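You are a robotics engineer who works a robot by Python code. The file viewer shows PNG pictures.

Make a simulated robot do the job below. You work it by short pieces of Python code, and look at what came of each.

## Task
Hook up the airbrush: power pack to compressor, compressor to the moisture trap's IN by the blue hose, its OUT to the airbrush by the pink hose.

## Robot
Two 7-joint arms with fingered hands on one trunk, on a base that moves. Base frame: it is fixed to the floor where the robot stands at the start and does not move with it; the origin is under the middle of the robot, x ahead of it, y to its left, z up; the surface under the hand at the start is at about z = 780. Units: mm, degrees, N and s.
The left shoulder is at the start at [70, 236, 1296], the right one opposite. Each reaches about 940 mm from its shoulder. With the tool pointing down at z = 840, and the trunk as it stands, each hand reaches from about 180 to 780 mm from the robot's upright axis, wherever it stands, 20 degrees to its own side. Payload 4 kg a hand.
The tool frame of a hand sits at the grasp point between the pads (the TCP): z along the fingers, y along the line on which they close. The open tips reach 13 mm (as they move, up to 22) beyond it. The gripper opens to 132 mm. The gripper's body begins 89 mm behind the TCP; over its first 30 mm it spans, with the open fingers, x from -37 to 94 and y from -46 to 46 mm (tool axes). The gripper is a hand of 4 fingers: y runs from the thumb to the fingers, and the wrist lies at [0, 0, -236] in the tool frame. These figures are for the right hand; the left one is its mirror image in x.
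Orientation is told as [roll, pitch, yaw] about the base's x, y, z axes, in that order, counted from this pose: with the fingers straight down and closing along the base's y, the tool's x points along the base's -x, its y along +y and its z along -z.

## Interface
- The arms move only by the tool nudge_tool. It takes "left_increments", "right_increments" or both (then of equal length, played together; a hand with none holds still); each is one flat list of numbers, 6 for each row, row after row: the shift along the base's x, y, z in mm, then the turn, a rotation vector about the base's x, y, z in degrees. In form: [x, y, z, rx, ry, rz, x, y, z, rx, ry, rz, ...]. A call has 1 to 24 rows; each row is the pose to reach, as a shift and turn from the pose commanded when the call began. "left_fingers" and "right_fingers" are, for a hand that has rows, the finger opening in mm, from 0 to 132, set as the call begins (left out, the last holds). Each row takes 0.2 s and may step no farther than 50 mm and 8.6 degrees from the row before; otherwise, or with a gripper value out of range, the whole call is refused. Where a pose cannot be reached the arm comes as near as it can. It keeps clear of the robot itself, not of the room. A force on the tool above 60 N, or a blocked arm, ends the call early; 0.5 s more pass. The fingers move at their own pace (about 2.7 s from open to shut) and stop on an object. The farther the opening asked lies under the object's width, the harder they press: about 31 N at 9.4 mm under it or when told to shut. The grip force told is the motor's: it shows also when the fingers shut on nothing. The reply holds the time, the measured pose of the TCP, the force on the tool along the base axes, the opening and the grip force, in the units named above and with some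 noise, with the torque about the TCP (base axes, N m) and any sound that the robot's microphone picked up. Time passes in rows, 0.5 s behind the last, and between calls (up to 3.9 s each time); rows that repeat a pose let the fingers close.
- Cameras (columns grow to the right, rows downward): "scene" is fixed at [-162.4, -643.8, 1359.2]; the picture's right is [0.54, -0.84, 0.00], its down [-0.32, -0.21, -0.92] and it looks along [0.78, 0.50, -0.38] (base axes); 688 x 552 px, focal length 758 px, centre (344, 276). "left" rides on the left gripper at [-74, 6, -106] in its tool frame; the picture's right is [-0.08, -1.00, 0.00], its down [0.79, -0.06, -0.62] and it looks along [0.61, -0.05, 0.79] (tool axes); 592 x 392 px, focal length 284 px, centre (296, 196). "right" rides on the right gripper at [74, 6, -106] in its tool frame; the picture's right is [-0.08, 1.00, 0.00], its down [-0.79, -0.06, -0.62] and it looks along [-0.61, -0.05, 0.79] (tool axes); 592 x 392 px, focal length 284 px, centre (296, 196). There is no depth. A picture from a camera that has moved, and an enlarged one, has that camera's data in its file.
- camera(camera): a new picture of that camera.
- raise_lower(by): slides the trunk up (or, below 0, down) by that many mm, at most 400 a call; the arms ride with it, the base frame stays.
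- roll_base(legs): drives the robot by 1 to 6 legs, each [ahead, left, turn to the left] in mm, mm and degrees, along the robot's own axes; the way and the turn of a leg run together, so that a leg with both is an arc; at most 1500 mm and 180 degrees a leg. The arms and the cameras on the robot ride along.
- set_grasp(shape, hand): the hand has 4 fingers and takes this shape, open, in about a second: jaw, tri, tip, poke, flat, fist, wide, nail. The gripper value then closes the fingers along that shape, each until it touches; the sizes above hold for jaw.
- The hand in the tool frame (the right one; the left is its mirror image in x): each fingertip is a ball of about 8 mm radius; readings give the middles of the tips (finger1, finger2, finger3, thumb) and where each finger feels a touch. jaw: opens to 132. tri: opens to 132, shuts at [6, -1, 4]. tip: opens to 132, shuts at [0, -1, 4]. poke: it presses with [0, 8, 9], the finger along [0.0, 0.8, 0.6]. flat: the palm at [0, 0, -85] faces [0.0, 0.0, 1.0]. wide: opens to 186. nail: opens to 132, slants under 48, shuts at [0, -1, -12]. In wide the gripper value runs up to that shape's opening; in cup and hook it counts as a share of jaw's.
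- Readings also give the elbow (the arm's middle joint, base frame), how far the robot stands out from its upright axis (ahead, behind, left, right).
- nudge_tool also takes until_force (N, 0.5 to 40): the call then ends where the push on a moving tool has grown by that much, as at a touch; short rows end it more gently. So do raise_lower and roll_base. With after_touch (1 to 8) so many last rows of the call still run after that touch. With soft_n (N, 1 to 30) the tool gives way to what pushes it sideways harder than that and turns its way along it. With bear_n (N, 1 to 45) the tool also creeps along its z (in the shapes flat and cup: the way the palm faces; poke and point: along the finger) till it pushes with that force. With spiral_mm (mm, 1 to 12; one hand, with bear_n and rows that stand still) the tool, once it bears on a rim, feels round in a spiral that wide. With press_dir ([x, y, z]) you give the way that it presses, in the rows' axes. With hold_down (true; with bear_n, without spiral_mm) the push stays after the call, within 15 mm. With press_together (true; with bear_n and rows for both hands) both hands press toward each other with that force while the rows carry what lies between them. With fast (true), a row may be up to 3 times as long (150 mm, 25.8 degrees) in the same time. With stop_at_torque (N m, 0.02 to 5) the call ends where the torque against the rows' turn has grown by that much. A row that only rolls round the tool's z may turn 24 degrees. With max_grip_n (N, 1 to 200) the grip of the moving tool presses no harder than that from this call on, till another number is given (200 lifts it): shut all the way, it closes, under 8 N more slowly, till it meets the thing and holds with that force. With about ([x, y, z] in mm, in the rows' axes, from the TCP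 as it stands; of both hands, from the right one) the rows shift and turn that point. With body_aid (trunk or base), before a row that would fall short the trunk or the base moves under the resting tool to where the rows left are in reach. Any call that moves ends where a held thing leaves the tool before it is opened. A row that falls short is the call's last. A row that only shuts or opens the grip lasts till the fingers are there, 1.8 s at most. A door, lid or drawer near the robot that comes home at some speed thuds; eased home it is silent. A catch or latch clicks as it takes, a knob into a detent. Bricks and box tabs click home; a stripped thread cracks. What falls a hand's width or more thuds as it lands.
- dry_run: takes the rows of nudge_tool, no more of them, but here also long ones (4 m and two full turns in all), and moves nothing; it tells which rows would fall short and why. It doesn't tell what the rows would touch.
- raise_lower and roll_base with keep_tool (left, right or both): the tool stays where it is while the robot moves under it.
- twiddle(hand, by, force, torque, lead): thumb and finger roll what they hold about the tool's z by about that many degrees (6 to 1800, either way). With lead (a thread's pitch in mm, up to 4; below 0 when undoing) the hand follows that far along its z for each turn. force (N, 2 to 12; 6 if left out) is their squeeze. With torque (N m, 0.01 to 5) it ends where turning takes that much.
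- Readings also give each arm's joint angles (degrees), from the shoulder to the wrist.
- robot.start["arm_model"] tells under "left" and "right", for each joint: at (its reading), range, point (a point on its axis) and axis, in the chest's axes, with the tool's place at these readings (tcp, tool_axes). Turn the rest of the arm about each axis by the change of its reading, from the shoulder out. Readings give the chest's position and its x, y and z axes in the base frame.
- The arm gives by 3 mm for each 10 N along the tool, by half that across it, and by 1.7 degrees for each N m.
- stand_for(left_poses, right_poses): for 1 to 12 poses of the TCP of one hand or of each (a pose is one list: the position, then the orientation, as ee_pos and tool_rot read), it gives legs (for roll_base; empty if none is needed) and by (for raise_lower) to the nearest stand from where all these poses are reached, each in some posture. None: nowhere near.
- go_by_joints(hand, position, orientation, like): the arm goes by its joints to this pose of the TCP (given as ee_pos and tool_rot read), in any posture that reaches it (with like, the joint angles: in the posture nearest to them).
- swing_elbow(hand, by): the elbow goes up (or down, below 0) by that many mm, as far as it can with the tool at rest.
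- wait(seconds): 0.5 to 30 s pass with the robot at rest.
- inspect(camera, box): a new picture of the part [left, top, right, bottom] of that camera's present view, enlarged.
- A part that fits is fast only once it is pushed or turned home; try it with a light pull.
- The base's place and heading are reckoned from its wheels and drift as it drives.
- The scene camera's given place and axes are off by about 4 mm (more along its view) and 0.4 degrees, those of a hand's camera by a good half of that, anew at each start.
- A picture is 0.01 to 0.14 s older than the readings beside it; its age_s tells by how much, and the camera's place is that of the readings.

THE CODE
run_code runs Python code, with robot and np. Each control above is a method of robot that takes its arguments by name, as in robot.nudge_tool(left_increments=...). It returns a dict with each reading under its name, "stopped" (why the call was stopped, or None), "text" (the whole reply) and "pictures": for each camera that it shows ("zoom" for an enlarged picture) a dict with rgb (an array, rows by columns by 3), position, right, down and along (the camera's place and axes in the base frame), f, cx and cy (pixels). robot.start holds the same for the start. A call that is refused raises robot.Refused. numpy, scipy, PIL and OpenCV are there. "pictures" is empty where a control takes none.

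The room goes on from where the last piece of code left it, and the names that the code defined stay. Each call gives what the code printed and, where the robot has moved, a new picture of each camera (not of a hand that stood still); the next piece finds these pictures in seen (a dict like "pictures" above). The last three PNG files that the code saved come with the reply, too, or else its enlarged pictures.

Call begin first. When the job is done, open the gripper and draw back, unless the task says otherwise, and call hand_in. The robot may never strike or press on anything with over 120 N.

Request:
begin()

```text
The code runs in /workdir/runs/start0.
time: 0.0
left_ee_pos: [538.4, 152.6, 1097.5]
left_tool_rot: [-0.1, 0.0, 0.0]
left_ft_force: [0.0, -0.3, -1.0]
left_ft_torque: [0.01, 0.03, 0.03]
left_gripper_width: 132.0
left_grip_force: 0.0
left_shape: jaw
left_fingertips: [[-23.3, 74.0, 4.9], [0.2, 74.1, 5.6], [22.5, 74.1, 5.0], [-0.5, -75.1, 4.3]]
left_joint angles: [120.6, 28.5, -113.5, 99.4, -77.7, 24.8, -111.9]
left_elbow: [352.6, 374.0, 1446.7]
right_ee_pos: [512.3, -322.5, 1063.9]
right_tool_rot: [0.0, 0.0, 0.0]
right_ft_force: [-0.1, -0.2, -0.1]
right_ft_torque: [0.0, 0.0, -0.01]
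right_gripper_width: 131.8
right_grip_force: 0.0
right_shape: jaw
right_fingertips: [[23.2, 74.2, 5.2], [0.1, 73.6, 5.4], [-23.0, 73.7, 4.0], [0.2, -75.0, 3.9]]
right_joint angles: [-40.4, 139.1, 31.7, 108.7, -59.0, 26.8, 56.5]
right_elbow: [266.7, -449.0, 1485.1]
trunk travel left (down, up): [-775.0, 165.0]
robot x, y, heading: [0.3, 1.3, -0.2]
stands out: [639.0, 288.0, 452.0, 536.0]
chest position: [4.5, -0.4, 1296.4]
chest axes: [[1.0, 0.0, -0.0037], [0.0, 1.0, 0.0005], [0.0037, -0.0005, 1.0]]
at 0 s; pictures: scene, right, left
```

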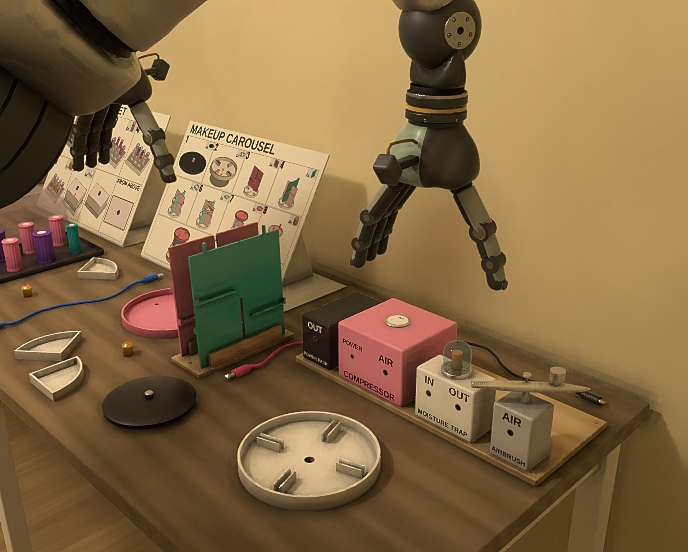

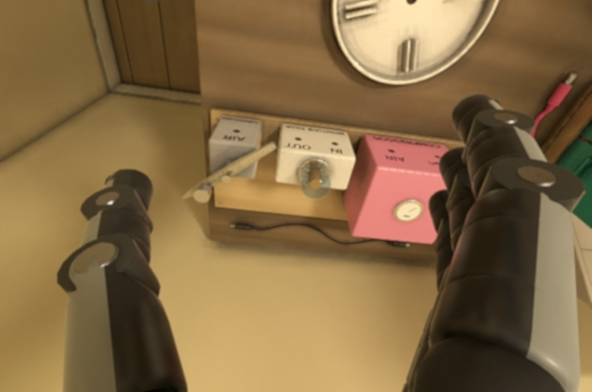

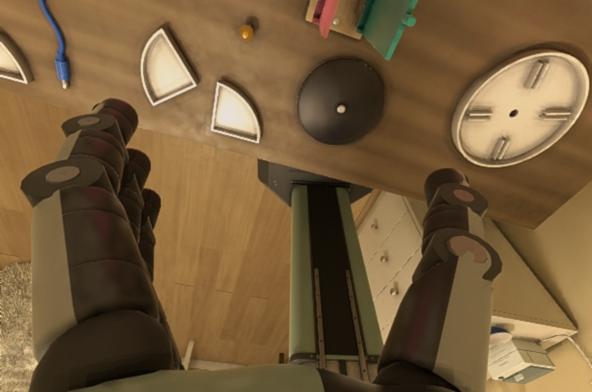

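```python
from PIL import Image
import json
print(robot.start.keys())
print(robot.start['arm_model'])
for k,v in robot.start['pictures'].items():
    print(k,{a:b for a,b in v.items() if a!='rgb'})
r=robot.inspect(camera='scene',box=[280,270,460,420]); Image.fromarray(r['pictures']['zoom']['rgb']).save('a.png')
print({a:b for a,b in r['pictures']['zoom'].items() if a!='rgb'})
r=robot.inspect(camera='scene',box=[400,320,640,500]); Image.fromarray(r['pictures']['zoom']['rgb']).save('b.png')
r=robot.inspect(camera='scene',box=[0,220,320,440]); Image.fromarray(r['pictures']['zoom']['rgb']).save('c.png')
```

```text
dict_keys(['stopped', 'text', 'time', 'left_ee_pos', 'left_tool_rot', 'left_ft_force', 'left_ft_torque', 'left_gripper_width', 'left_grip_force', 'left_shape', 'left_fingertips', 'left_joint angles', 'left_elbow', 'right_ee_pos', 'right_tool_rot', 'right_ft_force', 'right_ft_torque', 'right_gripper_width', 'right_grip_force', 'right_shape', 'right_fingertips', 'right_joint angles', 'right_elbow', 'trunk travel left (down, up)', 'robot x, y, heading', 'stands out', 'chest position', 'chest axes', 'pictures', 'arm_model'])
{'left': {'at': [120.63, 28.46, -113.5, 99.4, -77.71, 24.84, -111.89], 'range': [[-66.0, 170.0], [-23.0, 147.0], [-147.0, 147.0], [2.0, 144.0], [-84.0, 84.0], [-115.0, 115.0], [-172.0, 172.0]], 'point': [[65.2, 162.9, 0.4], [65.2, 236.2, 0.4], [143.9, 285.9, 47.3], [345.6, 376.5, 153.2], [497.6, 142.5, 113.3], [528.7, 154.7, 42.3], [529.0, 154.7, -12.7]], 'axis': [[0.0, -1.0, 0.0005], [-0.5127, 0.0005, 0.8586], [-0.7548, -0.4768, -0.4505], [0.307, 0.3501, -0.885], [-0.8394, -0.3387, -0.4252], [-0.373, 0.9278, -0.0028], [-0.0063, 0.0004, 1.0]], 'slides': [False, False, False, False, False, False, False], 'tcp': [530.2, 154.6, -194.0], 'tool_axes':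 [[-1.0, -0.0001, -0.0063], [-0.0001, 1.0, -0.0004], [0.0063, -0.0004, -1.0]]}, 'right': {'at': [-40.41, 139.1, 31.74, 108.66, -59.0, 26.76, 56.5], 'range': [[-66.0, 170.0], [-23.0, 147.0], [-147.0, 147.0], [2.0, 144.0], [-84.0, 84.0], [-115.0, 115.0], [-172.0, 172.0]], 'point': [[65.2, -161.6, 0.6], [65.2, -234.8, 0.6], [116.1, -303.0, 60.8], [262.1, -449.7, 192.3], [473.0, -300.9, 78.9], [502.9, -320.5, 9.1], [503.3, -320.6, -45.9]], 'axis': [[0.0, -1.0, 0.0005], [-0.7638, 0.0003, 0.6455], [0.4879, -0.6544, 0.5777], [-0.0425, 0.6432, 0.7645], [0.7412, -0.4928, 0.4558], [0.5524, 0.8336, 0.003], [0.0068, -0.0009, -1.0]], 'slides': [False, False, False, False, False, False, False], 'tcp': [504.5, -320.7, -227.3], 'tool_axes': [[-1.0, 0.0005, -0.0068], [0.0005, 1.0, -0.0009], [0.0068, -0.0009, -1.0]]}}
scene {'position': array([-162.4, -643.8, 1359.2]), 'right': array([ 0.5422, -0.8402,  0.    ]), 'down': array([-0.3197, -0.2063, -0.9248]), 'along': array([ 0.777 ,  0.5014, -0.3805]), 'f': 758.3, 'cx': 344.0, 'cy': 276.0, 'age_s': 0.04}
right {'position': array([ 439.4, -316.1, 1169.7]), 'right': array([ 8.020e-02,  9.968e-01, -1.000e-04]), 'down': array([ 0.7852, -0.063 ,  0.6161]), 'along': array([ 0.6141, -0.0495, -0.7877]), 'f': 284.1, 'cx': 296.0, 'cy': 196.0, 'age_s': 0.027}
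left {'position': array([ 611. ,  158.1, 1203.6]), 'right': array([ 0.0782, -0.9969,  0.001 ]), 'down': array([-0.7844, -0.0609,  0.6172]), 'along': array([-0.6153, -0.0491, -0.7867]), 'f': 284.1, 'cx': 296.0, 'cy': 196.0, 'age_s': 0.036}
{'position': array([-162.4, -643.8, 1359.2]), 'right': array([ 0.5422, -0.8402,  0.    ]), 'down': array([-0.3197, -0.2063, -0.9248]), 'along': array([ 0.777 ,  0.5014, -0.3805]), 'f': 2790.6, 'cx': 248.3, 'cy': 22.1, 'age_s': 0.04}
at 0 s; pictures: a.png, b.png, c.png
```

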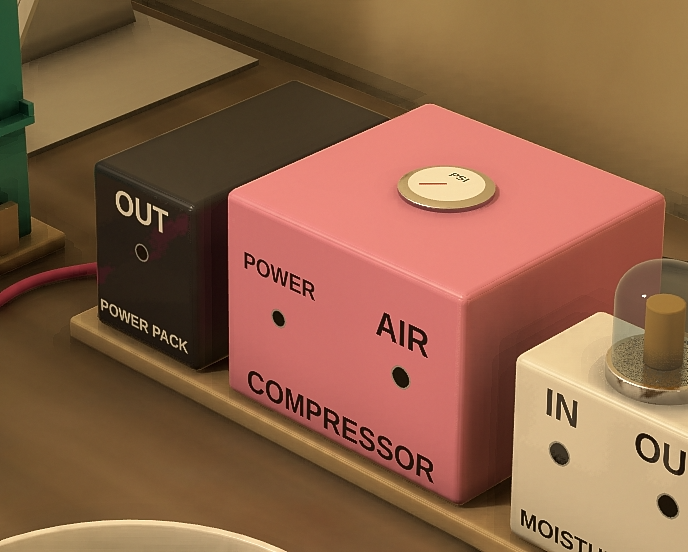

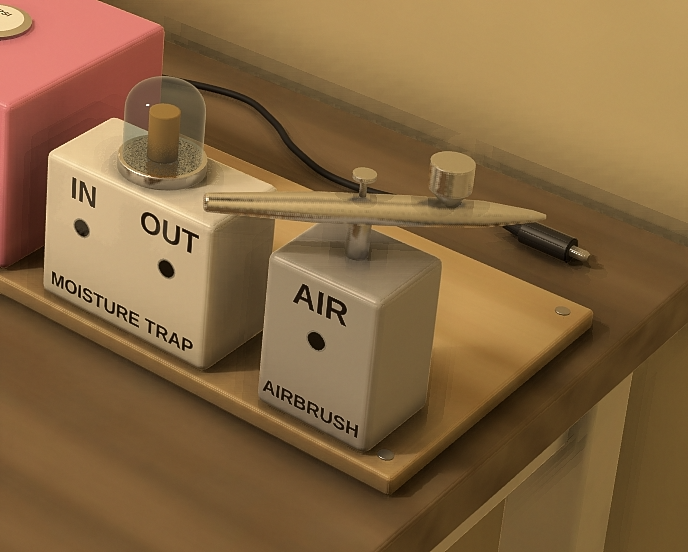

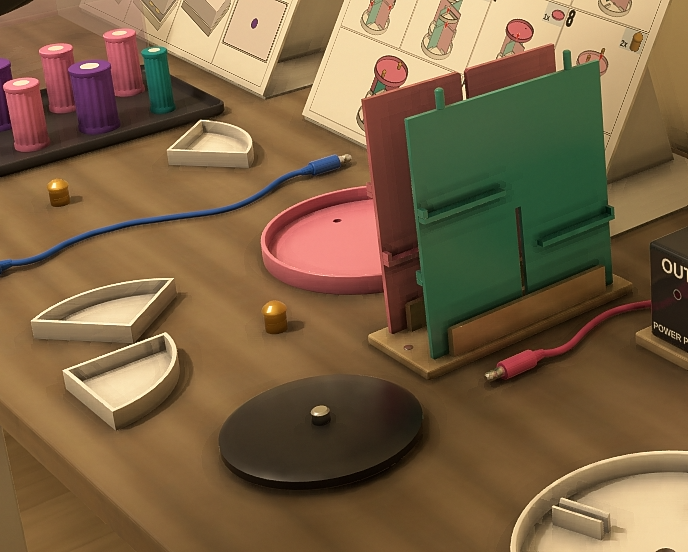

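```python
from scipy.spatial.transform import Rotation as Rot
import cv2
np.set_printoptions(precision=1,suppress=True,linewidth=160)
def ray(p,u,v):
    d=np.array(p['along'])+np.array(p['right'])*(u-p['cx'])/p['f']+np.array(p['down'])*(v-p['cy'])/p['f']
    return np.array(p['position'],float),d/np.linalg.norm(d)
def onz(p,u,v,z=780):
    o,d=ray(p,u,v); return o+d*(z-o[2])/d[2]
def proj(p,X):
    X=np.array(X,float)-p['position']; z=X@p['along']
    return np.array([p['cx']+p['f']*(X@p['right'])/z,p['cy']+p['f']*(X@p['down'])/z])
def tri(obs):
    A=np.zeros((3,3));b=np.zeros(3)
    for p,u,v in obs:
        o,d=ray(p,u,v);M=np.eye(3)-np.outer(d,d);A+=M;b+=M@o
    X=np.linalg.solve(A,b)
    return X,[proj(p,X)-[u,v] for p,u,v in obs]
S0=robot.start['pictures']['scene'];R0=robot.start['pictures']['right'];L0=robot.start['pictures']['left']
for n,uv in dict(black1=(603,404),pink1=(227,377),blue1=(162,276),boardFR=(536,486),boardFL=(298,360),boardBR=(606,426),tableBR=(660,405),dish=(310,460),rackFR=(200,377)).items():
    print(n,onz(S0,*uv))
print('R')
for n,uv in dict(black1=(231,226),black2=(410,245),pink1=(575,75),boardFR=(210,109),boardBR=(215,207),tableBR=(207,240),dish=(411,1)).items():
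    print(n,onz(R0,*uv))
print('L')
for n,uv in dict(blue2=(65,87),dish=(514,113),edge1=(0,82),edge2=(533,229)).items():
    print(n,onz(L0,*uv))
for n,a,b in [('AIRb',(510.5,432.5),(236.5,131)),('OUT',(458,407.5),(299,139)),('IN',(428.7,393.5),(334,144)),('AIR',(388,372),(391,151))]:
    print(n,tri([(S0,*a),(R0,*b)]))
r=robot.inspect(camera='right',box=[190,90,460,270]); Image.fromarray(r['pictures']['zoom']['rgb']).save('a.png')
```

```text
black1 [ 817.9 -449.9  780. ]
pink1 [585.9  50.3 780. ]
blue1 [822.3 426.4 780. ]
boardFR [ 588.9 -433.1  780. ]
boardFL [687.5  -8.7 780. ]
boardBR [ 763.9 -468.7  780. ]
tableBR [ 859.1 -518.7  780. ]
dish [ 484.  -175.6  780. ]
rackFR [563.7  84.7 780. ]
R
black1 [ 805.4 -469.4  780. ]
black2 [ 886.4 -121.9  780. ]
pink1 [572.4  38.7 780. ]
boardFR [ 578.8 -448.6  780. ]
boardBR [ 756.6 -487.6  780. ]
tableBR [ 839.4 -525.2  780. ]
dish [ 474.  -188.2  780. ]
L
blue2 [454.7 482.7 780. ]
dish [ 468. -191.  780.]
edge1 [454.7 572.9 780. ]
edge2 [ 230.7 -368.5  780. ]
AIRb (array([ 582.9, -399.1,  847.7]), [array([ 1.4, -0.6]), array([ 1. , -1.1])])
OUT (array([ 599.9, -323.8,  847.1]), [array([ 1.6, -0.4]), array([ 1.2, -1.1])])
IN (array([ 609.3, -279.4,  848. ]), [array([ 2.5, -0.4]), array([ 2.1, -1.6])])
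AIR (array([ 625.6, -208.2,  849.2]), [array([1.3, 0.1]), array([ 1.3, -0.7])])
at 0 s; pictures: a.png
```

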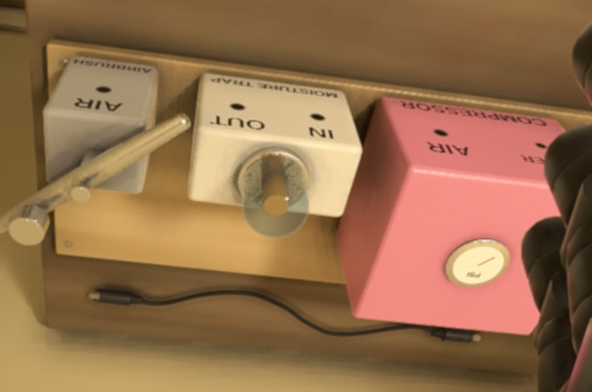

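```python
RB=np.diag([-1.,1,-1])
last=dict(robot.start)
def upd(r):
    global last
    if 'right_ee_pos' in r: last=r
    return r
def Rof(rpy): return Rot.from_euler('xyz',rpy,degrees=True).as_matrix()@RB
def rpyof(R): return Rot.from_matrix(R@RB.T).as_euler('xyz',degrees=True)
def pose(h): return np.array(last[h+'_ee_pos'],float),Rof(last[h+'_tool_rot'])
def show(h='right',r=None):
    r=r or last
    print(h,'t',r.get('time'),'pos',r[h+'_ee_pos'],'rot',r[h+'_tool_rot'],'F',r[h+'_ft_force'],'T',r[h+'_ft_torque'],'w',r[h+'_gripper_width'],'g',r[h+'_grip_force'],'stop',r['stopped'])
def rows_to(h,p,rpy=None,step=35,astep=7,minn=1):
    p0,R_=pose(h)
    dp=np.array(p,float)-p0 if p is not None else np.zeros(3)
    rv=np.zeros(3) if rpy is None else Rot.from_matrix(Rof(rpy)@R_.T).as_rotvec(degrees=True)
    n=int(max(minn,np.ceil(np.linalg.norm(dp)/step),np.ceil(np.linalg.norm(rv)/astep)))
    return [np.r_[dp,rv]*(i+1)/n for i in range(n)]
def nudge(h,rows,fingers=None,**kw):
    a={h+'_increments':[float(x) for x in np.array(rows,float).ravel()]}
    if fingers is not None: a[h+'_fingers']=float(fingers)
    return upd(robot.nudge_tool(**a,**kw))
def move(h,p,rpy=None,step=35,astep=7,fingers=None,quiet=False,**kw):
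    for it in range(6):
        rows=rows_to(h,p,rpy,step,astep)
        r=nudge(h,rows[:24],fingers,**kw)
        if r['stopped'] or len(rows)<=24: break
    if not quiet: show(h)
    if p is not None and np.linalg.norm(np.array(r[h+'_ee_pos'])-p)>4: print('  OFF TARGET',np.array(r[h+'_ee_pos'])-p, [l for l in r['text'].split('\n') if ':' not in l or 'short' in l])
    return r
def cam(c): return robot.camera(camera=c)['pictures'][c]
def zoom(c,box,fn=None):
    p=robot.inspect(camera=c,box=[int(b) for b in box])['pictures']['zoom']
    if fn: Image.fromarray(p['rgb']).save(fn)
    return p
def save(p,fn): Image.fromarray(p['rgb']).save(fn)
for sh in ['tri','nail','tip']:
    r=upd(robot.set_grasp(shape=sh,hand='right'))
    print(sh,r['right_fingertips'])
    r=nudge('right',[[0]*6],fingers=14)
    print(sh,r['right_gripper_width'],r['right_fingertips'])
    zoom('scene',[320,110,540,330],sh+'.png')
print(r['text'])
```

```text
tri [[23.2, 74.2, 5.2], [0.1, 73.6, 5.4], [-23.3, 99.0, -8.9], [-0.3, -75.7, 3.3]]
tri 13.9 [[22.9, 15.9, 5.2], [-0.5, 14.5, 5.0], [-23.2, 103.0, -12.0], [0.2, -16.1, 3.2]]
nail [[23.4, 96.6, -7.8], [-0.2, 72.5, 5.9], [-23.2, 103.0, -12.0], [0.0, -71.3, 4.6]]
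nail 13.6 [[23.0, 100.6, -10.5], [0.2, 14.2, -10.7], [-22.7, 102.2, -12.3], [-0.5, -16.9, -12.8]]
tip [[23.0, 100.6, -10.5], [0.3, 72.2, 5.3], [-23.3, 102.8, -13.0], [-0.4, -72.1, 5.1]]
tip 12.2 [[22.7, 98.9, -8.4], [0.6, 6.7, 1.3], [-22.5, 101.3, -11.5], [0.2, -13.7, 1.9]]
time: 12.9
left_ee_pos: [538.3, 152.3, 1097.8]
left_tool_rot: [0.0, 0.0, 0.0]
left_ft_force: [0.5, -0.1, 0.2]
left_mean force: [-0.09, 0.05, 0.04]
left_ft_torque: [0.0, 0.02, 0.01]
left_gripper_width: 132.0
left_grip_force: 0.2
left_shape: jaw
left_fingertips: [[-23.3, 74.0, 4.9], [0.2, 74.1, 5.6], [22.5, 74.1, 5.0], [-0.5, -75.1, 4.3]]
left_joint angles: [120.6, 28.4, -113.5, 99.3, -77.8, 24.9, -111.9]
left_elbow: [350.3, 375.7, 1445.8]
right_ee_pos: [510.5, -320.8, 1065.1]
right_tool_rot: [0.0, 0.1, 0.0]
right_ft_force: [-0.2, -0.7, 1.7]
right_mean force: [0.08, 0.02, -0.06]
right_ft_torque: [0.0, -0.01, -0.01]
right_gripper_width: 12.2
right_grip_force: 0.1
right_shape: tip
right_fingertips: [[22.7, 98.9, -8.4], [0.6, 6.7, 1.3], [-22.5, 101.3, -11.5], [0.2, -13.7, 1.9]]
right_joint angles: [-40.2, 139.0, 31.8, 109.0, -59.1, 26.9, 56.7]
right_elbow: [266.4, -450.5, 1484.8]
right joints allow a turn about the tool's z of: [120.0, -230.0]
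trunk travel left (down, up): [-775.0, 165.0]
robot x, y, heading: [0.3, 1.3, -0.2]
stands out: [639.0, 288.0, 452.0, 536.0]
chest position: [4.5, -0.4, 1296.4]
chest axes: [[1.0, 0.0, -0.0037], [0.0, 1.0, 0.0005], [0.0037, -0.0005, 1.0]]
at 13 s; pictures: scene, right, tri.png, nail.png, tip.png
```

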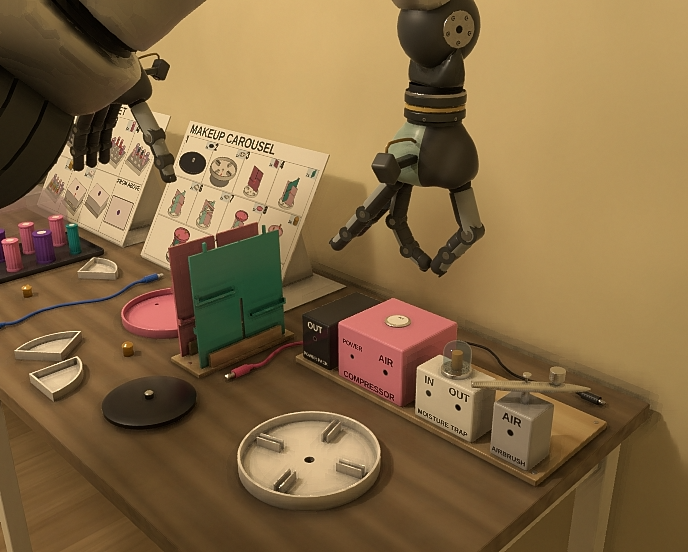

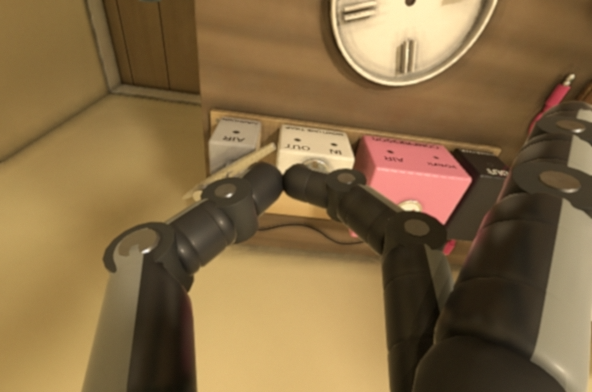

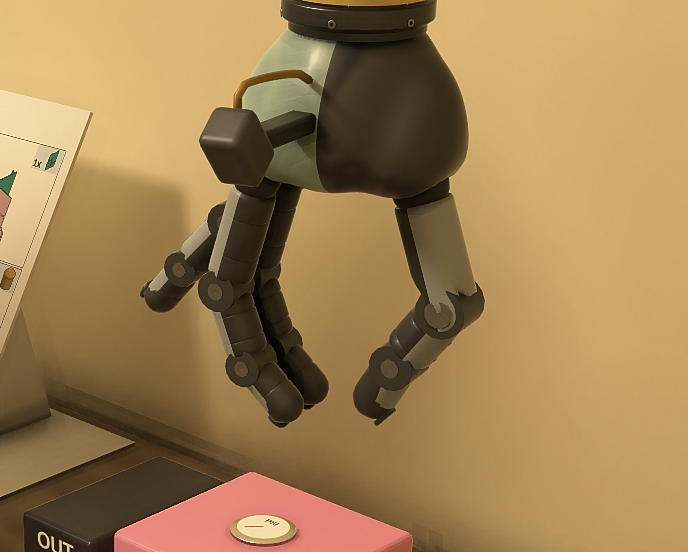

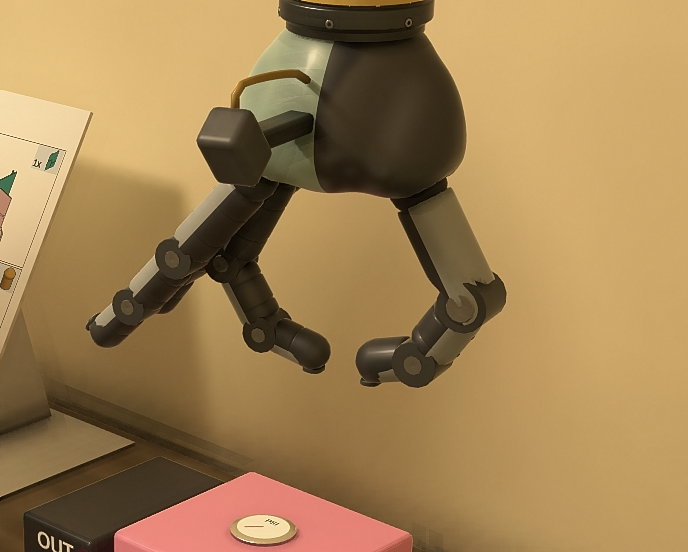

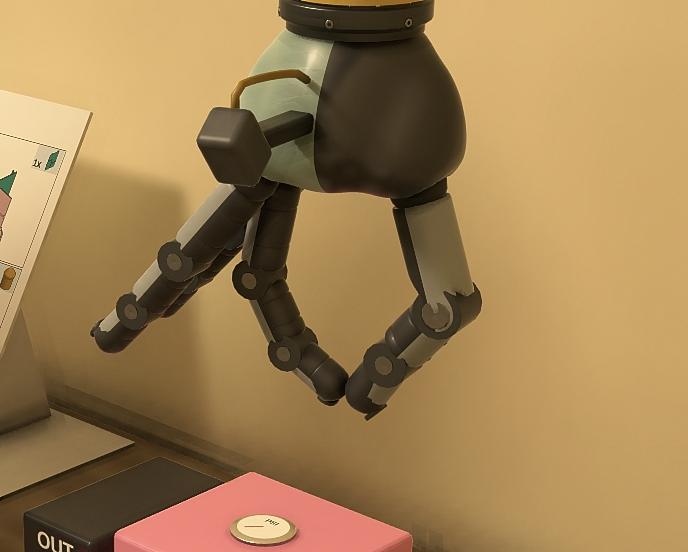

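```python
print(nudge('right',[[0]*6]*3)['right_fingertips'],last['right_gripper_width'])
upd(robot.set_grasp(shape='jaw',hand='right'))
print(onz(S0,3,425,750),onz(S0,0,405),onz(S0,150,551),onz(S0,500,551),onz(S0,600,470,750))
zoom('left',[220,120,440,270],'a.png')
move('right',[600,-250,1120],[0,0,-13])
R1=cam('right')
move('left',[540,230,1110],[0,0,-60])
L1=cam('left')
```

```text
[[23.2, 101.5, -12.6], [0.2, 14.9, 5.4], [-23.7, 101.6, -9.9], [-0.4, -17.0, 3.2]] 13.1
[347.3 265.  750. ] [350.9 268.9 780. ] [ 260.2 -124.7  780. ] [ 462.7 -438.5  780. ] [ 704.6 -480.9  750. ]
right t 15.8 pos [594.5, -257.3, 1115.4] rot [0.3, -0.1, -12.3] F [-0.3, -0.3, -0.5] T [-0.03, -0.01, 0.01] w 131.2 g 0.1 stop None
  OFF TARGET [-5.5 -7.3 -4.6] ['right hand out of reach, approached as far as the arm can: row 4 (row 4: joint 2, 5 at its end (1 is at the shoulder); short by 11.0 mm and 1.0 degrees)']
left t 18.8 pos [538.1, 230.5, 1110.5] rot [0.1, 0.0, -59.7] F [-0.3, -0.9, 0.5] T [0.01, 0.01, 0.01] w 132.0 g 0.0 stop None
at 19 s; pictures: scene, right, left, a.png
```

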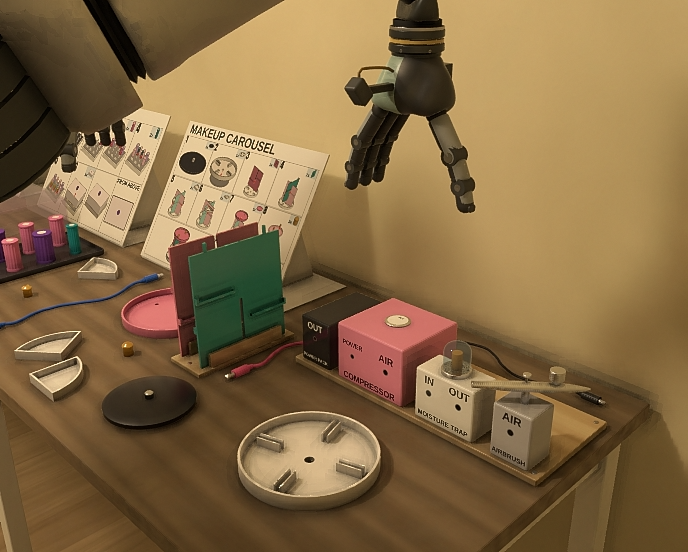

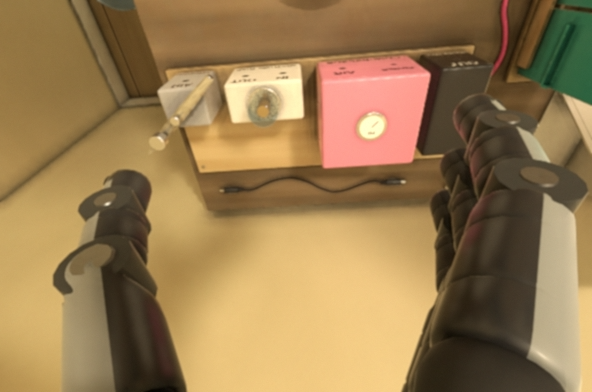

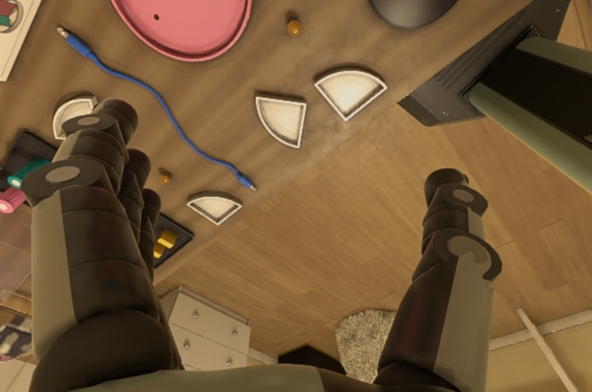

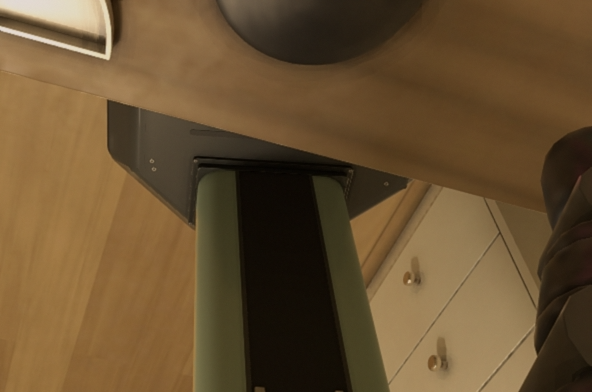

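```python
for n,uv in dict(b1tip=(219,190),b1rear=(243,189),b2tip=(406,182),b2rear=(380,180),mid=(305,183),wall1=(210,211),wall2=(430,197),bBR=(198,173),bBL=(440,158),bFL=(473,46),bFR=(166,70)).items():
    print(n,onz(R1,*uv,z=786))
for n,uv in dict(blue_far_tip=(58,28),blue_far_rear=(93,57),blue_near_tip=(256,189),blue_near_rear=(236,172)).items():
    print(n,onz(L1,*uv,z=786))
print(onz(L1,398,103,200),onz(L1,425,125,200),onz(L1,488,118,200))
print(robot.dry_run(right_increments=list(np.r_[np.array([200,-380,1050])-pose('right')[0],0,0,0]))['text'])
print(robot.stand_for(right_poses=[[850,-300,790,0,0,-13]])['text'])
print(robot.stand_for(right_poses=[[850,-300,790,0,-20,-13]])['text'])
```

```text
b1tip [ 793.6 -469.1  786. ]
b1rear [ 804.7 -424.2  786. ]
b2tip [ 878.5 -124.6  786. ]
b2rear [ 859.6 -170.9  786. ]
mid [ 825.5 -307.   786. ]
wall1 [ 836.7 -510.4  786. ]
wall2 [929.1 -81.6 786. ]
bBR [ 747.1 -488.5  786. ]
bBL [842.6 -63.9 786. ]
bFL [669.2 -22.3 786. ]
bFR [ 574.4 -445.4  786. ]
blue_far_tip [805.9 394.2 786. ]
blue_far_rear [760.7 405.6 786. ]
blue_near_tip [460.3 476.1 786. ]
blue_near_rear [509.  463.3 786. ]
[ 67.8 263.1 200. ] [-80.  263.7 200. ] [-251.4  111.3  200. ]
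right hand would fall short: row 1 (row 1: joint 4, 5 at its end (1 is at the shoulder); short by 131.0 mm and 0.0 degrees; no clear posture reaches the last pose from here; it does with the base 0.0 mm ahead and 100.0 to the left; it does with the tool turned by [6.0, 29.0, 0.0] degrees about the base axes; with body_aid the robot looks for a place from which the rows are in reach)
right fingertips at the last pose, as now bent (base frame): [[192.0, -302.0, 1044.0], [215.0, -307.0, 1044.0], [237.0, -312.0, 1045.0], [183.0, -454.0, 1046.0]]
legs: [[300.0, 0.0, 0.0]]
by: 0.0
legs: [[225.0, 0.0, 0.0]]
by: 0.0
at 19 s; pictures: scene
```

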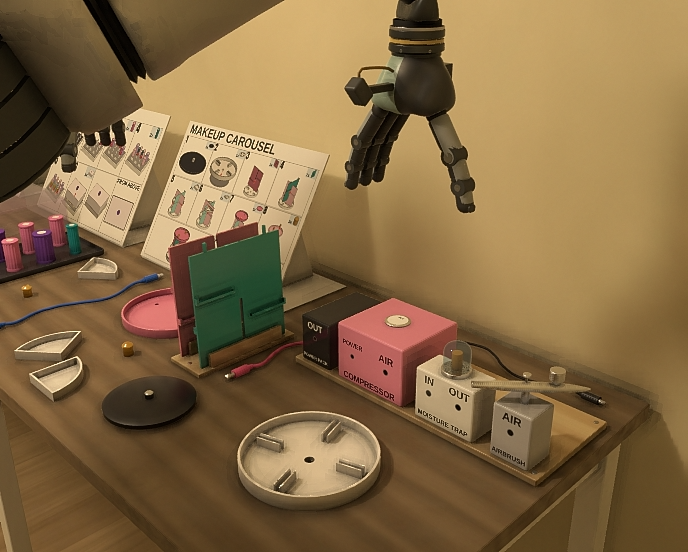

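```python
def dry(h,p,rpy):
    rows=rows_to(h,p,rpy,step=60,astep=12)[:24]
    t=robot.dry_run(**{h+'_increments':[float(x) for x in np.array(rows).ravel()]})['text']
    print(h,p,rpy,'->',t.split('\n')[0]); return t
dry('left',[300,450,950],[0,0,60])
dry('left',[300,450,950],[-20,0,70])
dry('left',[280,520,900],[-20,0,80])
dry('left',[330,520,1000],[0,0,80])
```

```text
left [300, 450, 950] [0, 0, 60] -> left hand would fall short: row 8, 9, 10 (row 8: joint 3, 5 at its end (1 is at the shoulder); short by 5.0 mm and 1.0 degrees; another posture of the arm reaches the last pose; with body_aid the robot looks for a place from which the rows are in reach)
left [300, 450, 950] [-20, 0, 70] -> every row is in reach
left [280, 520, 900] [-20, 0, 80] -> every row is in reach
left [330, 520, 1000] [0, 0, 80] -> left hand would fall short: row 9, 10, 11, 12 (row 9: joint 3, 5 at its end (1 is at the shoulder); short by 30.0 mm and 11.0 degrees; another posture of the arm reaches the last pose; with body_aid the robot looks for a place from which the rows are in reach)
at 19 s; pictures: scene
```

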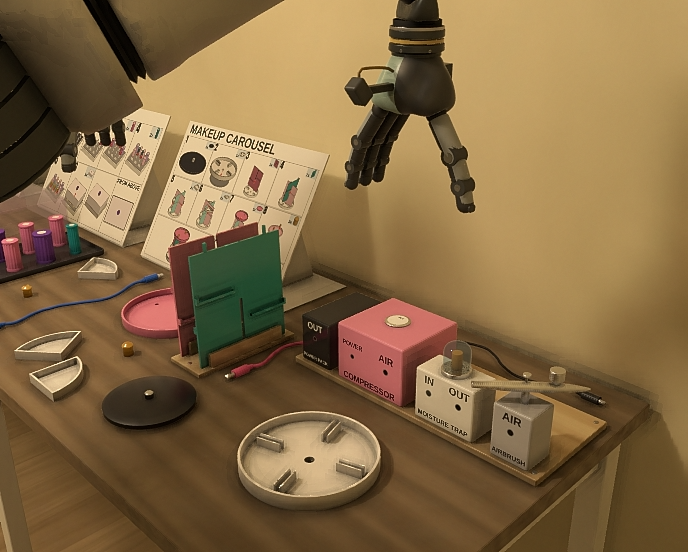

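```python
move('left',[290,500,930],[-20,0,80])
L2=cam('left')
```

```text
left t 24.0 pos [289.9, 501.8, 930.8] rot [-20.1, -0.1, 79.8] F [0.2, 0.4, 0.1] T [-0.01, 0.02, 0.01] w 132.0 g 0.0 stop None
at 24 s; pictures: scene, left
```

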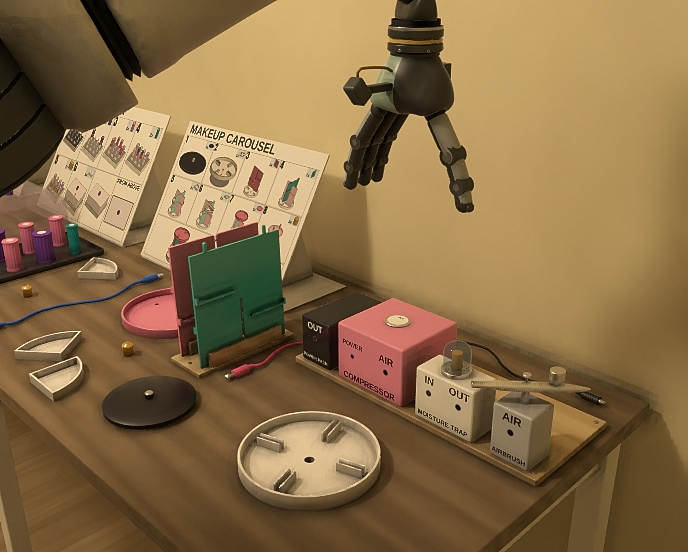

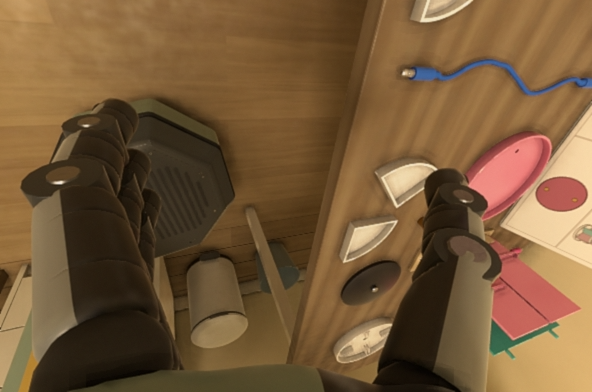

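```python
print('leg',onz(L2,251,208,0))
for z in (150,200,250):
    print(z,[onz(L2,*uv,z) for uv in [(152,113),(214,140),(234,197),(198,243)]])
print(onz(S0,20,551,0),onz(S0,3,425,700))
zoom('left',[130,70,370,390],'a.png')
```

```text
leg [ 320.8 -342.2    0. ]
150 [array([110.3, 257.4, 150. ]), array([253.5, 127.7, 150. ]), array([ 260.2, -126.3,  150. ]), array([  64.6, -306.5,  150. ])]
200 [array([118.9, 275.9, 200. ]), array([253.9, 153.6, 200. ]), array([260.2, -86. , 200. ]), array([  75.8, -255.9,  200. ])]
250 [array([127.5, 294.4, 250. ]), array([254.4, 179.5, 250. ]), array([260.3, -45.7, 250. ]), array([  87. , -205.3,  250. ])]
[652.9 847.7   0. ] [389.1 339.6 700. ]
at 24 s; pictures: a.png
```

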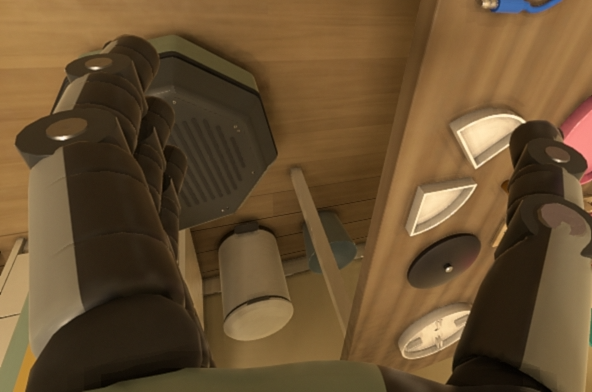

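```python
move('left',[330,480,1060],[-10,0,20])
move('right',[450,-300,1080],[0,0,0])
r=upd(robot.roll_base(legs=[[0,50,0],[200,0,-12.5]]))
print(r['text'])
```

```text
left t 26.3 pos [331.1, 477.8, 1058.3] rot [-10.0, 0.1, 19.8] F [0.7, 0.2, -0.7] T [0.02, -0.03, 0.02] w 132.1 g 0.1 stop None
right t 28.4 pos [448.3, -305.2, 1076.6] rot [-0.1, -0.3, 0.1] F [0.2, 0.5, 0.0] T [0.0, -0.02, 0.01] w 131.2 g 0.0 stop None
  OFF TARGET [-1.7 -5.2 -3.4] []
time: 31.3
left_ee_pos: [624.8, 425.7, 1061.2]
left_tool_rot: [-10.1, 0.1, 7.8]
left_ft_force: [-0.3, -0.1, -0.4]
left_ft_torque: [0.0, 0.0, 0.0]
left_gripper_width: 132.1
left_grip_force: 0.2
left_shape: jaw
left_fingertips: [[-23.3, 74.0, 4.9], [0.2, 74.1, 5.6], [22.5, 74.1, 5.0], [-0.5, -75.1, 4.3]]
left_joint angles: [50.5, 106.2, -44.4, 122.7, -83.5, 20.0, -137.4]
left_elbow: [344.2, 584.1, 1360.3]
right_ee_pos: [575.2, -364.6, 1076.6]
right_tool_rot: [-0.1, -0.3, -11.9]
right_ft_force: [0.7, 0.4, 0.2]
right_ft_torque: [-0.03, 0.03, -0.02]
right_gripper_width: 131.2
right_grip_force: 0.1
right_shape: jaw
right_fingertips: [[22.5, 73.4, 5.5], [0.5, 74.4, 4.5], [-23.5, 74.1, 5.2], [0.4, -76.9, 2.4]]
right_joint angles: [-39.3, 128.8, 42.3, 121.9, -70.3, 21.9, 61.6]
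right_elbow: [327.9, -502.3, 1463.0]
trunk travel left (down, up): [-775.0, 165.0]
robot x, y, heading: [199.7, 25.6, -12.0]
stands out: [501.0, 288.0, 649.0, 574.0]
chest position: [203.2, 27.3, 1296.0]
chest axes: [[0.9777, -0.2099, -0.0027], [0.2099, 0.9777, -0.0007], [0.0028, 0.0002, 1.0]]
at 31 s; pictures: scene, right, left
```

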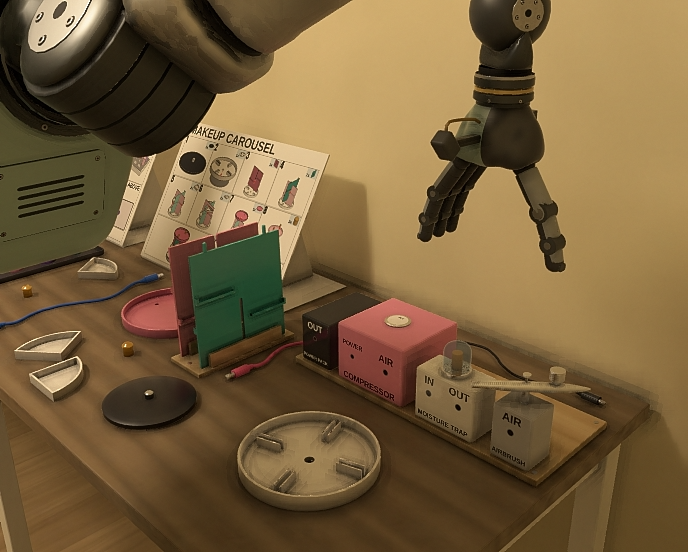

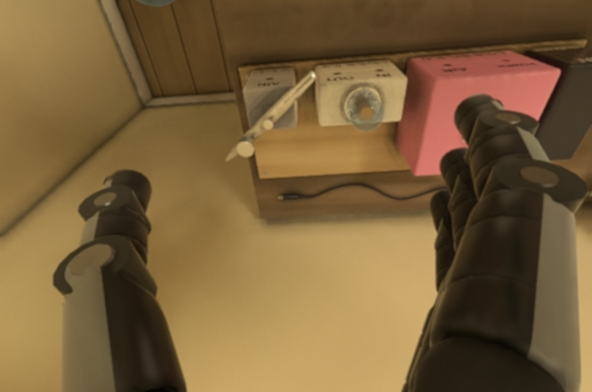

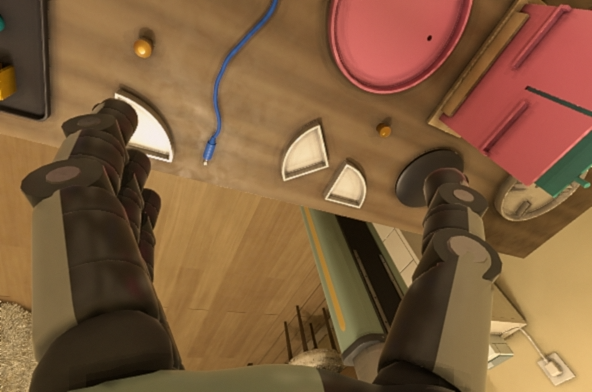

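```python
PSI=-12.3
O=np.array([583.,-399,0]); RT=Rot.from_euler('z',PSI,degrees=True).as_matrix()
def W(u,s,z): return O+RT@np.array([u,s,z],float)
def Tt(X): return RT.T@(np.array(X,float)-O)
R2=seen['right']
for n,uv in dict(b1tip=(277,198),b1rear=(305,196),wall1=(260,218),wall2=(420,216),bBR=(259,179),bFR=(238,67)).items():
    print(n,Tt(onz(R2,*uv,z=786)))
print('noz',Tt(tri([(R2,226,161),(R1,149,148),(R0,184,197)])[0]),Tt(tri([(R2,226,161),(S0,590,390)])[0]))
print('cup',Tt(tri([(R2,246,148),(R1,157,142)])[0]),'tail',Tt(tri([(R2,315,74),(S0,472,384)])[0]))
print('bowl',Tt(tri([(R2,366,113),(S0,457,350)])[0]))
print('comp corner',Tt(tri([(R2,410,58),(S0,402,348)])[0]), Tt(tri([(R1,322,166),(S0,457,321)])[0]))
def ORI(yaw=0,pitch=0,roll=0):
    # roll about the plug axis (table-forward before yaw), pitch about the pinch axis
    R=Rot.from_euler('z',PSI+yaw,degrees=True).as_matrix()@Rot.from_euler('x',roll,degrees=True).as_matrix()@Rot.from_euler('y',pitch,degrees=True).as_matrix()@RB
    return [float(x) for x in rpyof(R)]
dry('right',W(190,0,1000),ORI(-90,0,15))
dry('right',W(220,0,790),ORI(-90,0,15))
print(Rof(ORI(-90,0,15)).round(2).tolist())
```

```text
b1tip [225.7 -18.6 786. ]
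b1rear [224.8  31.6 786. ]
wall1 [271.6 -56.3 786. ]
wall2 [288.7 245.5 786. ]
bBR [182.2 -44.4 786. ]
bFR [  3.2 -44.5 786. ]
noz [ 71.  -54.2 899.8] [ 76.5 -54.6 896.5]
cup [ 45.7 -22.  928.2] tail [-11.6  51.7 895.9]
bowl [ 24.9 101.4 909.2]
comp corner [-28.  139.5 915.6] [110.6 167.7 898.2]
right [ 768.6 -439.5 1000. ] [15.000000000000009, 0.0, -102.29999999999994] -> every row is in reach
right [ 798.  -445.9  790. ] [15.000000000000009, 0.0, -102.29999999999994] -> right hand would fall short: row 6, 7, 8 (row 6: joint 1, 2 at its end (1 is at the shoulder); short by 28.0 mm and 7.0 degrees; another posture of the arm reaches the last pose; with body_aid the robot looks for a place from which the rows are in reach)
[[0.21, 0.94, 0.25], [0.98, -0.21, -0.06], [0.0, 0.26, -0.97]]
at 31 s; pictures: scene
```

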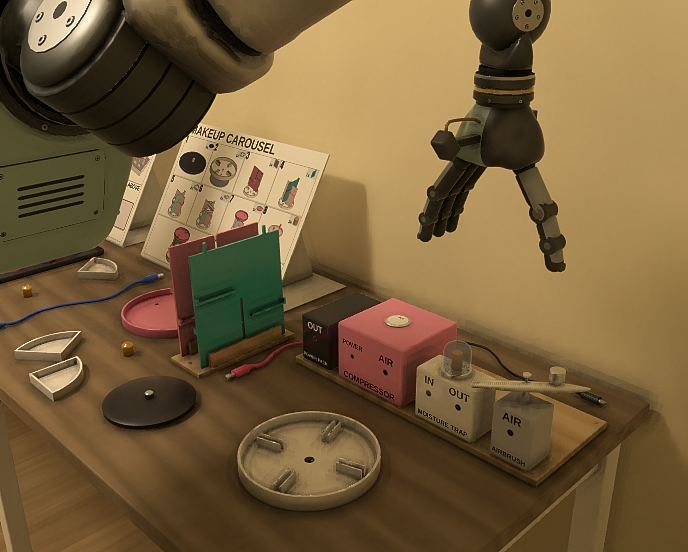

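```python
from scipy.optimize import least_squares
AM=robot.start['arm_model']
def fk(h,q,full=False):
    m=AM[h];R=np.eye(3);t=np.zeros(3);pts=[]
    for i in range(7):
        a=np.array(m['axis'][i]);p=np.array(m['point'][i])
        pts.append(R@p+t)
        Ri=Rot.from_rotvec(a/np.linalg.norm(a)*np.radians(q[i]-m['at'][i])).as_matrix()
        t=R@(p-Ri@p)+t;R=R@Ri
    P=R@np.array(m['tcp'])+t; Q=R@np.array(m['tool_axes']).T
    return (P,Q,pts) if full else (P,Q)
def chest(): return np.array(last['chest position']),np.array(last['chest axes']).T
c,C=chest()
for h in ['left','right']:
    P,Q=fk(h,last[h+'_joint angles']); print(c+C@P,last[h+'_ee_pos'],rpyof(C@Q), c+C.T@P)
```

```text
[ 619.6  427.4 1062. ] [624.8, 425.7, 1061.2] [-10.1  -0.1   7.9] [ 419.9  563.5 1064.2]
[ 570.9 -363.2 1079.8] [575.2, -364.6, 1076.6] [ -0.1  -0.4 -11.9] [ 699.8 -177.4 1081.9]
at 31 s; pictures: none, as the robot has not moved
```

```python
def ik(h,p,rpy,q0,dz=0,dxy=(0,0),w=0.02):
    c,C=chest(); c=c+[dxy[0],dxy[1],dz]
    Pt=C.T@(np.array(p)-c); Qt=C.T@Rof(rpy)
    rg=np.array(AM[h]['range']);mid=rg.mean(1);half=(rg[:,1]-rg[:,0])/2
    def f(q):
        P,Q=fk(h,q)
        return np.r_[(P-Pt),Rot.from_matrix(Q@Qt.T).as_rotvec(degrees=True)*3,w*50*((q-mid)/half)**5]
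    s=least_squares(f,np.clip(q0,rg[:,0]+.1,rg[:,1]-.1),bounds=(rg[:,0],rg[:,1]),max_nfev=60)
    q=s.x; e=np.linalg.norm(f(q)[:6]); mg=np.min(np.minimum(q-rg[:,0],rg[:,1]-q))
    el=c+C@fk(h,q,True)[2][3]
    return q,e,mg,el
def iks(h,p,rpy,n=10,**k):
    rg=np.array(AM[h]['range']);out=[];rng=np.random.default_rng(0)
    for i in range(n):
        q,e,mg,el=ik(h,p,rpy,rng.uniform(rg[:,0],rg[:,1]),**k)
        if e<2 and not any(np.abs(q-o[0]).max()<15 for o in out): out.append((q,e,mg,el))
    for o in sorted(out,key=lambda o:-o[2]): print('  ',o[0],'mg %.0f'%o[2],'elbow',o[3])
    return out
import time
t=time.time()
for nm,p,o,k in [('black',W(223,5,790),ORI(-90,0,15),{}),('black dz-100',W(223,5,790),ORI(-90,0,15),dict(dz=-100)),('black high',W(200,100,1250),ORI(-90,0,40),{}),('PP',W(-30,335,848),ORI(0,-25,15),{}),('AIRb',W(-30,0,848),ORI(0,-25,15),{}),('AIRb back',W(-30,0,848),ORI(0,-25,15),dict(dxy=(-150,30))),('PP back',W(-30,335,848),ORI(0,-25,15),dict(dxy=(-150,30)))]:
    print(nm); iks('right',p,o,**k)
print(time.time()-t)
```

```text
black
   [ 35.5  15.2   1.8  56.4 -49.4 -71.9  41. ] mg 35 elbow [ 413.7 -352.7 1042.5]
   [ 68.4  34.9 -87.8  53.5 -56.6 -12.  104.6] mg 27 elbow [ 457.3 -444.5 1187. ]
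   [  77.1  -14.4  108.1   54.5   54.4   -8.4 -131.7] mg 9 elbow [ 555.4 -229.8 1210.4]
black dz-100
   [  85.    39.9 -101.5   67.   -61.7   -4.8  117.6] mg 22 elbow [ 454.2 -470.5 1166. ]
   [ 37.3   4.3  20.1  70.9 -47.8 -95.   27.7] mg 20 elbow [ 437.6 -301.5  939.6]
   [  92.7  -17.1  117.3   68.4   57.2   -0.2 -144. ] mg 6 elbow [ 566.5 -213.8 1198.7]
   [  80.8  -20.1   92.8   64.1   69.7  -15.3 -131.6] mg 3 elbow [ 561.7 -198.1 1141.7]
black high
   [ 132.5   42.9 -113.3  103.1  -68.6   -3.   149.5] mg 15 elbow [ 378.1 -470.5 1473.2]
   [-43.8 138.4  61.1 103.7 -65.   -1.1 150.8] mg 9 elbow [ 372.2 -463.8 1487.3]
PP
   [ 63.1  27.2 -94.3 118.1 -64.5 -52.8  79.6] mg 20 elbow [ 471.1 -404.5 1148.5]
AIRb
   [-16.6  70.1  -6.2 121.4 -48.  -23.7  16.2] mg 23 elbow [ 144.8 -533.5 1171.8]
   [ 27.2  84.6 -61.8 122.3 -31.3 -20.   23.1] mg 22 elbow [ 185.6 -560.2 1250.1]
   [-56.  116.5   1.5 123.   -2.7 -17.2  35.6] mg 10 elbow [ 296.1 -550.2 1358.3]
AIRb back
   [ 66.4  65.5 -90.7  96.5 -39.3 -10.4  26.5] mg 45 elbow [ 158.5 -515.6 1227.6]
   [ 42.4  62.6 -57.3  95.1 -50.3 -16.   18.4] mg 34 elbow [ 138.6 -504.5 1173.2]
   [  21.7  -15.1   36.9   98.4   14.4  -94.5 -135.6] mg 8 elbow [ 229.2 -146.9  989.8]
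   [ 29.3 -17.   57.5  94.6 -53.1 -95.9 -86.9] mg 6 elbow [ 260.9 -149.7 1008.4]
PP back
   [ 67.1  24.  -89.5  92.3 -53.3 -36.2  56.3] mg 31 elbow [ 341.6 -360.2 1168.9]
   [  88.7   17.2 -120.5   94.4  -38.3  -24.2   75. ] mg 26 elbow [ 383.3 -332.7 1273.3]
   [ 44.6  20.1 -57.2  90.4 -63.6 -51.8  36.5] mg 20 elbow [ 290.  -330.6 1070. ]
5.663497447967529
at 31 s; pictures: none, as the robot has not moved
```

```python
move('right',W(60,0,1060),ORI(0,0,0))
r=upd(robot.swing_elbow(hand='right',by=-180)); print(r['right_joint angles'],r['right_elbow'],r['stopped']); show()
dry('right',W(190,20,960),ORI(-90,0,15))
dry('right',W(220,0,790),ORI(-90,0,15))
```

```text
right t 32.8 pos [641.1, -413.3, 1059.3] rot [0.0, 0.1, -12.6] F [-0.4, -1.1, 0.2] T [0.02, -0.04, 0.0] w 131.2 g 0.0 stop None
[-62.0, 127.4, 63.7, 100.7, -83.5, 15.6, 45.6] [370.4, -515.0, 1393.6] None
right t 34.1 pos [640.8, -413.6, 1059.3] rot [0.0, 0.0, -12.6] F [0.0, -0.7, -1.0] T [-0.02, 0.01, 0.01] w 131.2 g 0.1 stop None
right [ 772.9 -419.9  960. ] [15.000000000000009, 0.0, -102.29999999999994] -> every row is in reach
right [ 798.  -445.9  790. ] [15.000000000000009, 0.0, -102.29999999999994] -> right hand would fall short: row 5, 6, 7, 8 (row 5: joint 1, 2 at its end (1 is at the shoulder); short by 6.0 mm and 1.0 degrees; another posture of the arm reaches the last pose; with body_aid the robot looks for a place from which the rows are in reach)
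at 34 s; pictures: scene, right
```

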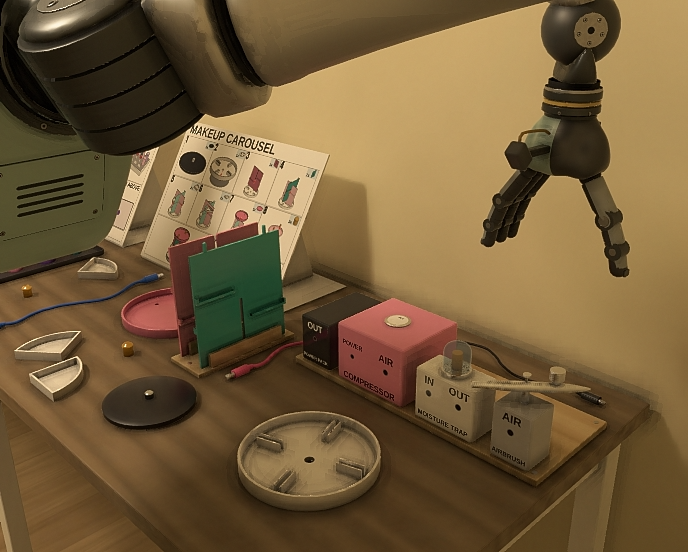

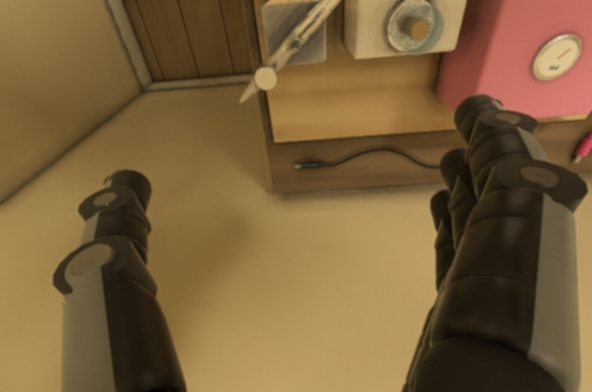

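```python
R3=seen['right']
def simj(h,q1,q0=None):
    q0=np.array(last[h+'_joint angles'] if q0 is None else q0);c,C=chest()
    for a in np.linspace(0,1,9):
        P,Q,pts=fk(h,q0+(q1-q0)*a,True); print(Tt(c+C@P),'elbow',Tt(c+C@pts[3]),'wrist',Tt(c+C@pts[5]))
o=iks('right',W(0,-20,1080),ORI(0,0,0),n=16)
q,e,mg,el=ik('right',W(0,-20,1080),ORI(0,0,0),np.array([100,45,-110,100,-60,10,45.])); print(q,e,mg)
simj('right',q)
```

```text
[-32.  131.3  27.3 115.3 -63.6  25.5  52.6] mg 16 elbow [ 312.6 -492.9 1486.1]
   [ 137.7   56.7 -135.7  113.7  -77.1   20.7   49.4] mg 7 elbow [ 313.3 -520.4 1437.1]
   [139.5 -17.1 136.6 117.   44.9  30.3  87.8] mg 6 elbow [ 466.7 -185.5 1539.8]
[ 137.7   56.7 -135.7  113.7  -77.1   20.7   49.4] 0.005364833514875226 6.888778399683233
[  56.4   -1.2 1060.9] elbow [-182.4 -156.5 1394.7] wrist [  56.    -0.8 1297.3]
[  22.4 -125.2 1101.3] elbow [-264.9 -193.6 1429. ] wrist [   9.3 -107.4 1336.6]
[ -30.4 -188.8 1095.9] elbow [-339.  -222.6 1412.5] wrist [ -49.4 -186.3 1331.5]
[ -60.1 -182.6 1055.3] elbow [-378.  -240.6 1362.4] wrist [ -84.2 -217.2 1287.9]
[ -54.7 -122.2 1016.1] elbow [-370.9 -246.2 1308.2] wrist [ -77.9 -196.8 1239.2]
[ -33.1  -41.3 1002.5] elbow [-326.8 -240.  1279.8] wrist [ -44.6 -139.9 1217. ]
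[ -16.1   20.  1012.1] elbow [-270.9 -224.2 1295. ] wrist [ -11.8  -73.4 1229.3]
[  -5.8   30.7 1035.9] elbow [-233.1 -201.9 1353.2] wrist [   4.   -26.4 1265.1]
[  -0.  -20. 1080.] elbow [-237.7 -176.1 1437.1] wrist [  -0.   -20.  1316.4]
at 34 s; pictures: none, as the robot has not moved
```

```python
r=upd(robot.go_by_joints(hand='right',position=[float(x) for x in W(0,-20,1080)],orientation=ORI(0,0,0),like=[float(x) for x in q])); print(r['right_joint angles']); show()
dry('right',W(170,20,930),ORI(-90,0,15))
dry('right',W(220,0,790),ORI(-90,0,15))
```

```text
[139.3, 56.8, -136.8, 114.7, -76.7, 21.1, 50.0]
right t 42.0 pos [579.1, -419.1, 1080.2] rot [0.1, -0.1, -12.3] F [0.1, -0.1, -0.3] T [0.0, 0.02, -0.01] w 131.2 g 0.1 stop None
right [ 753.4 -415.7  930. ] [15.000000000000009, 0.0, -102.29999999999994] -> every row is in reach
right [ 798.  -445.9  790. ] [15.000000000000009, 0.0, -102.29999999999994] -> every row is in reach
at 42 s; pictures: scene, right
```

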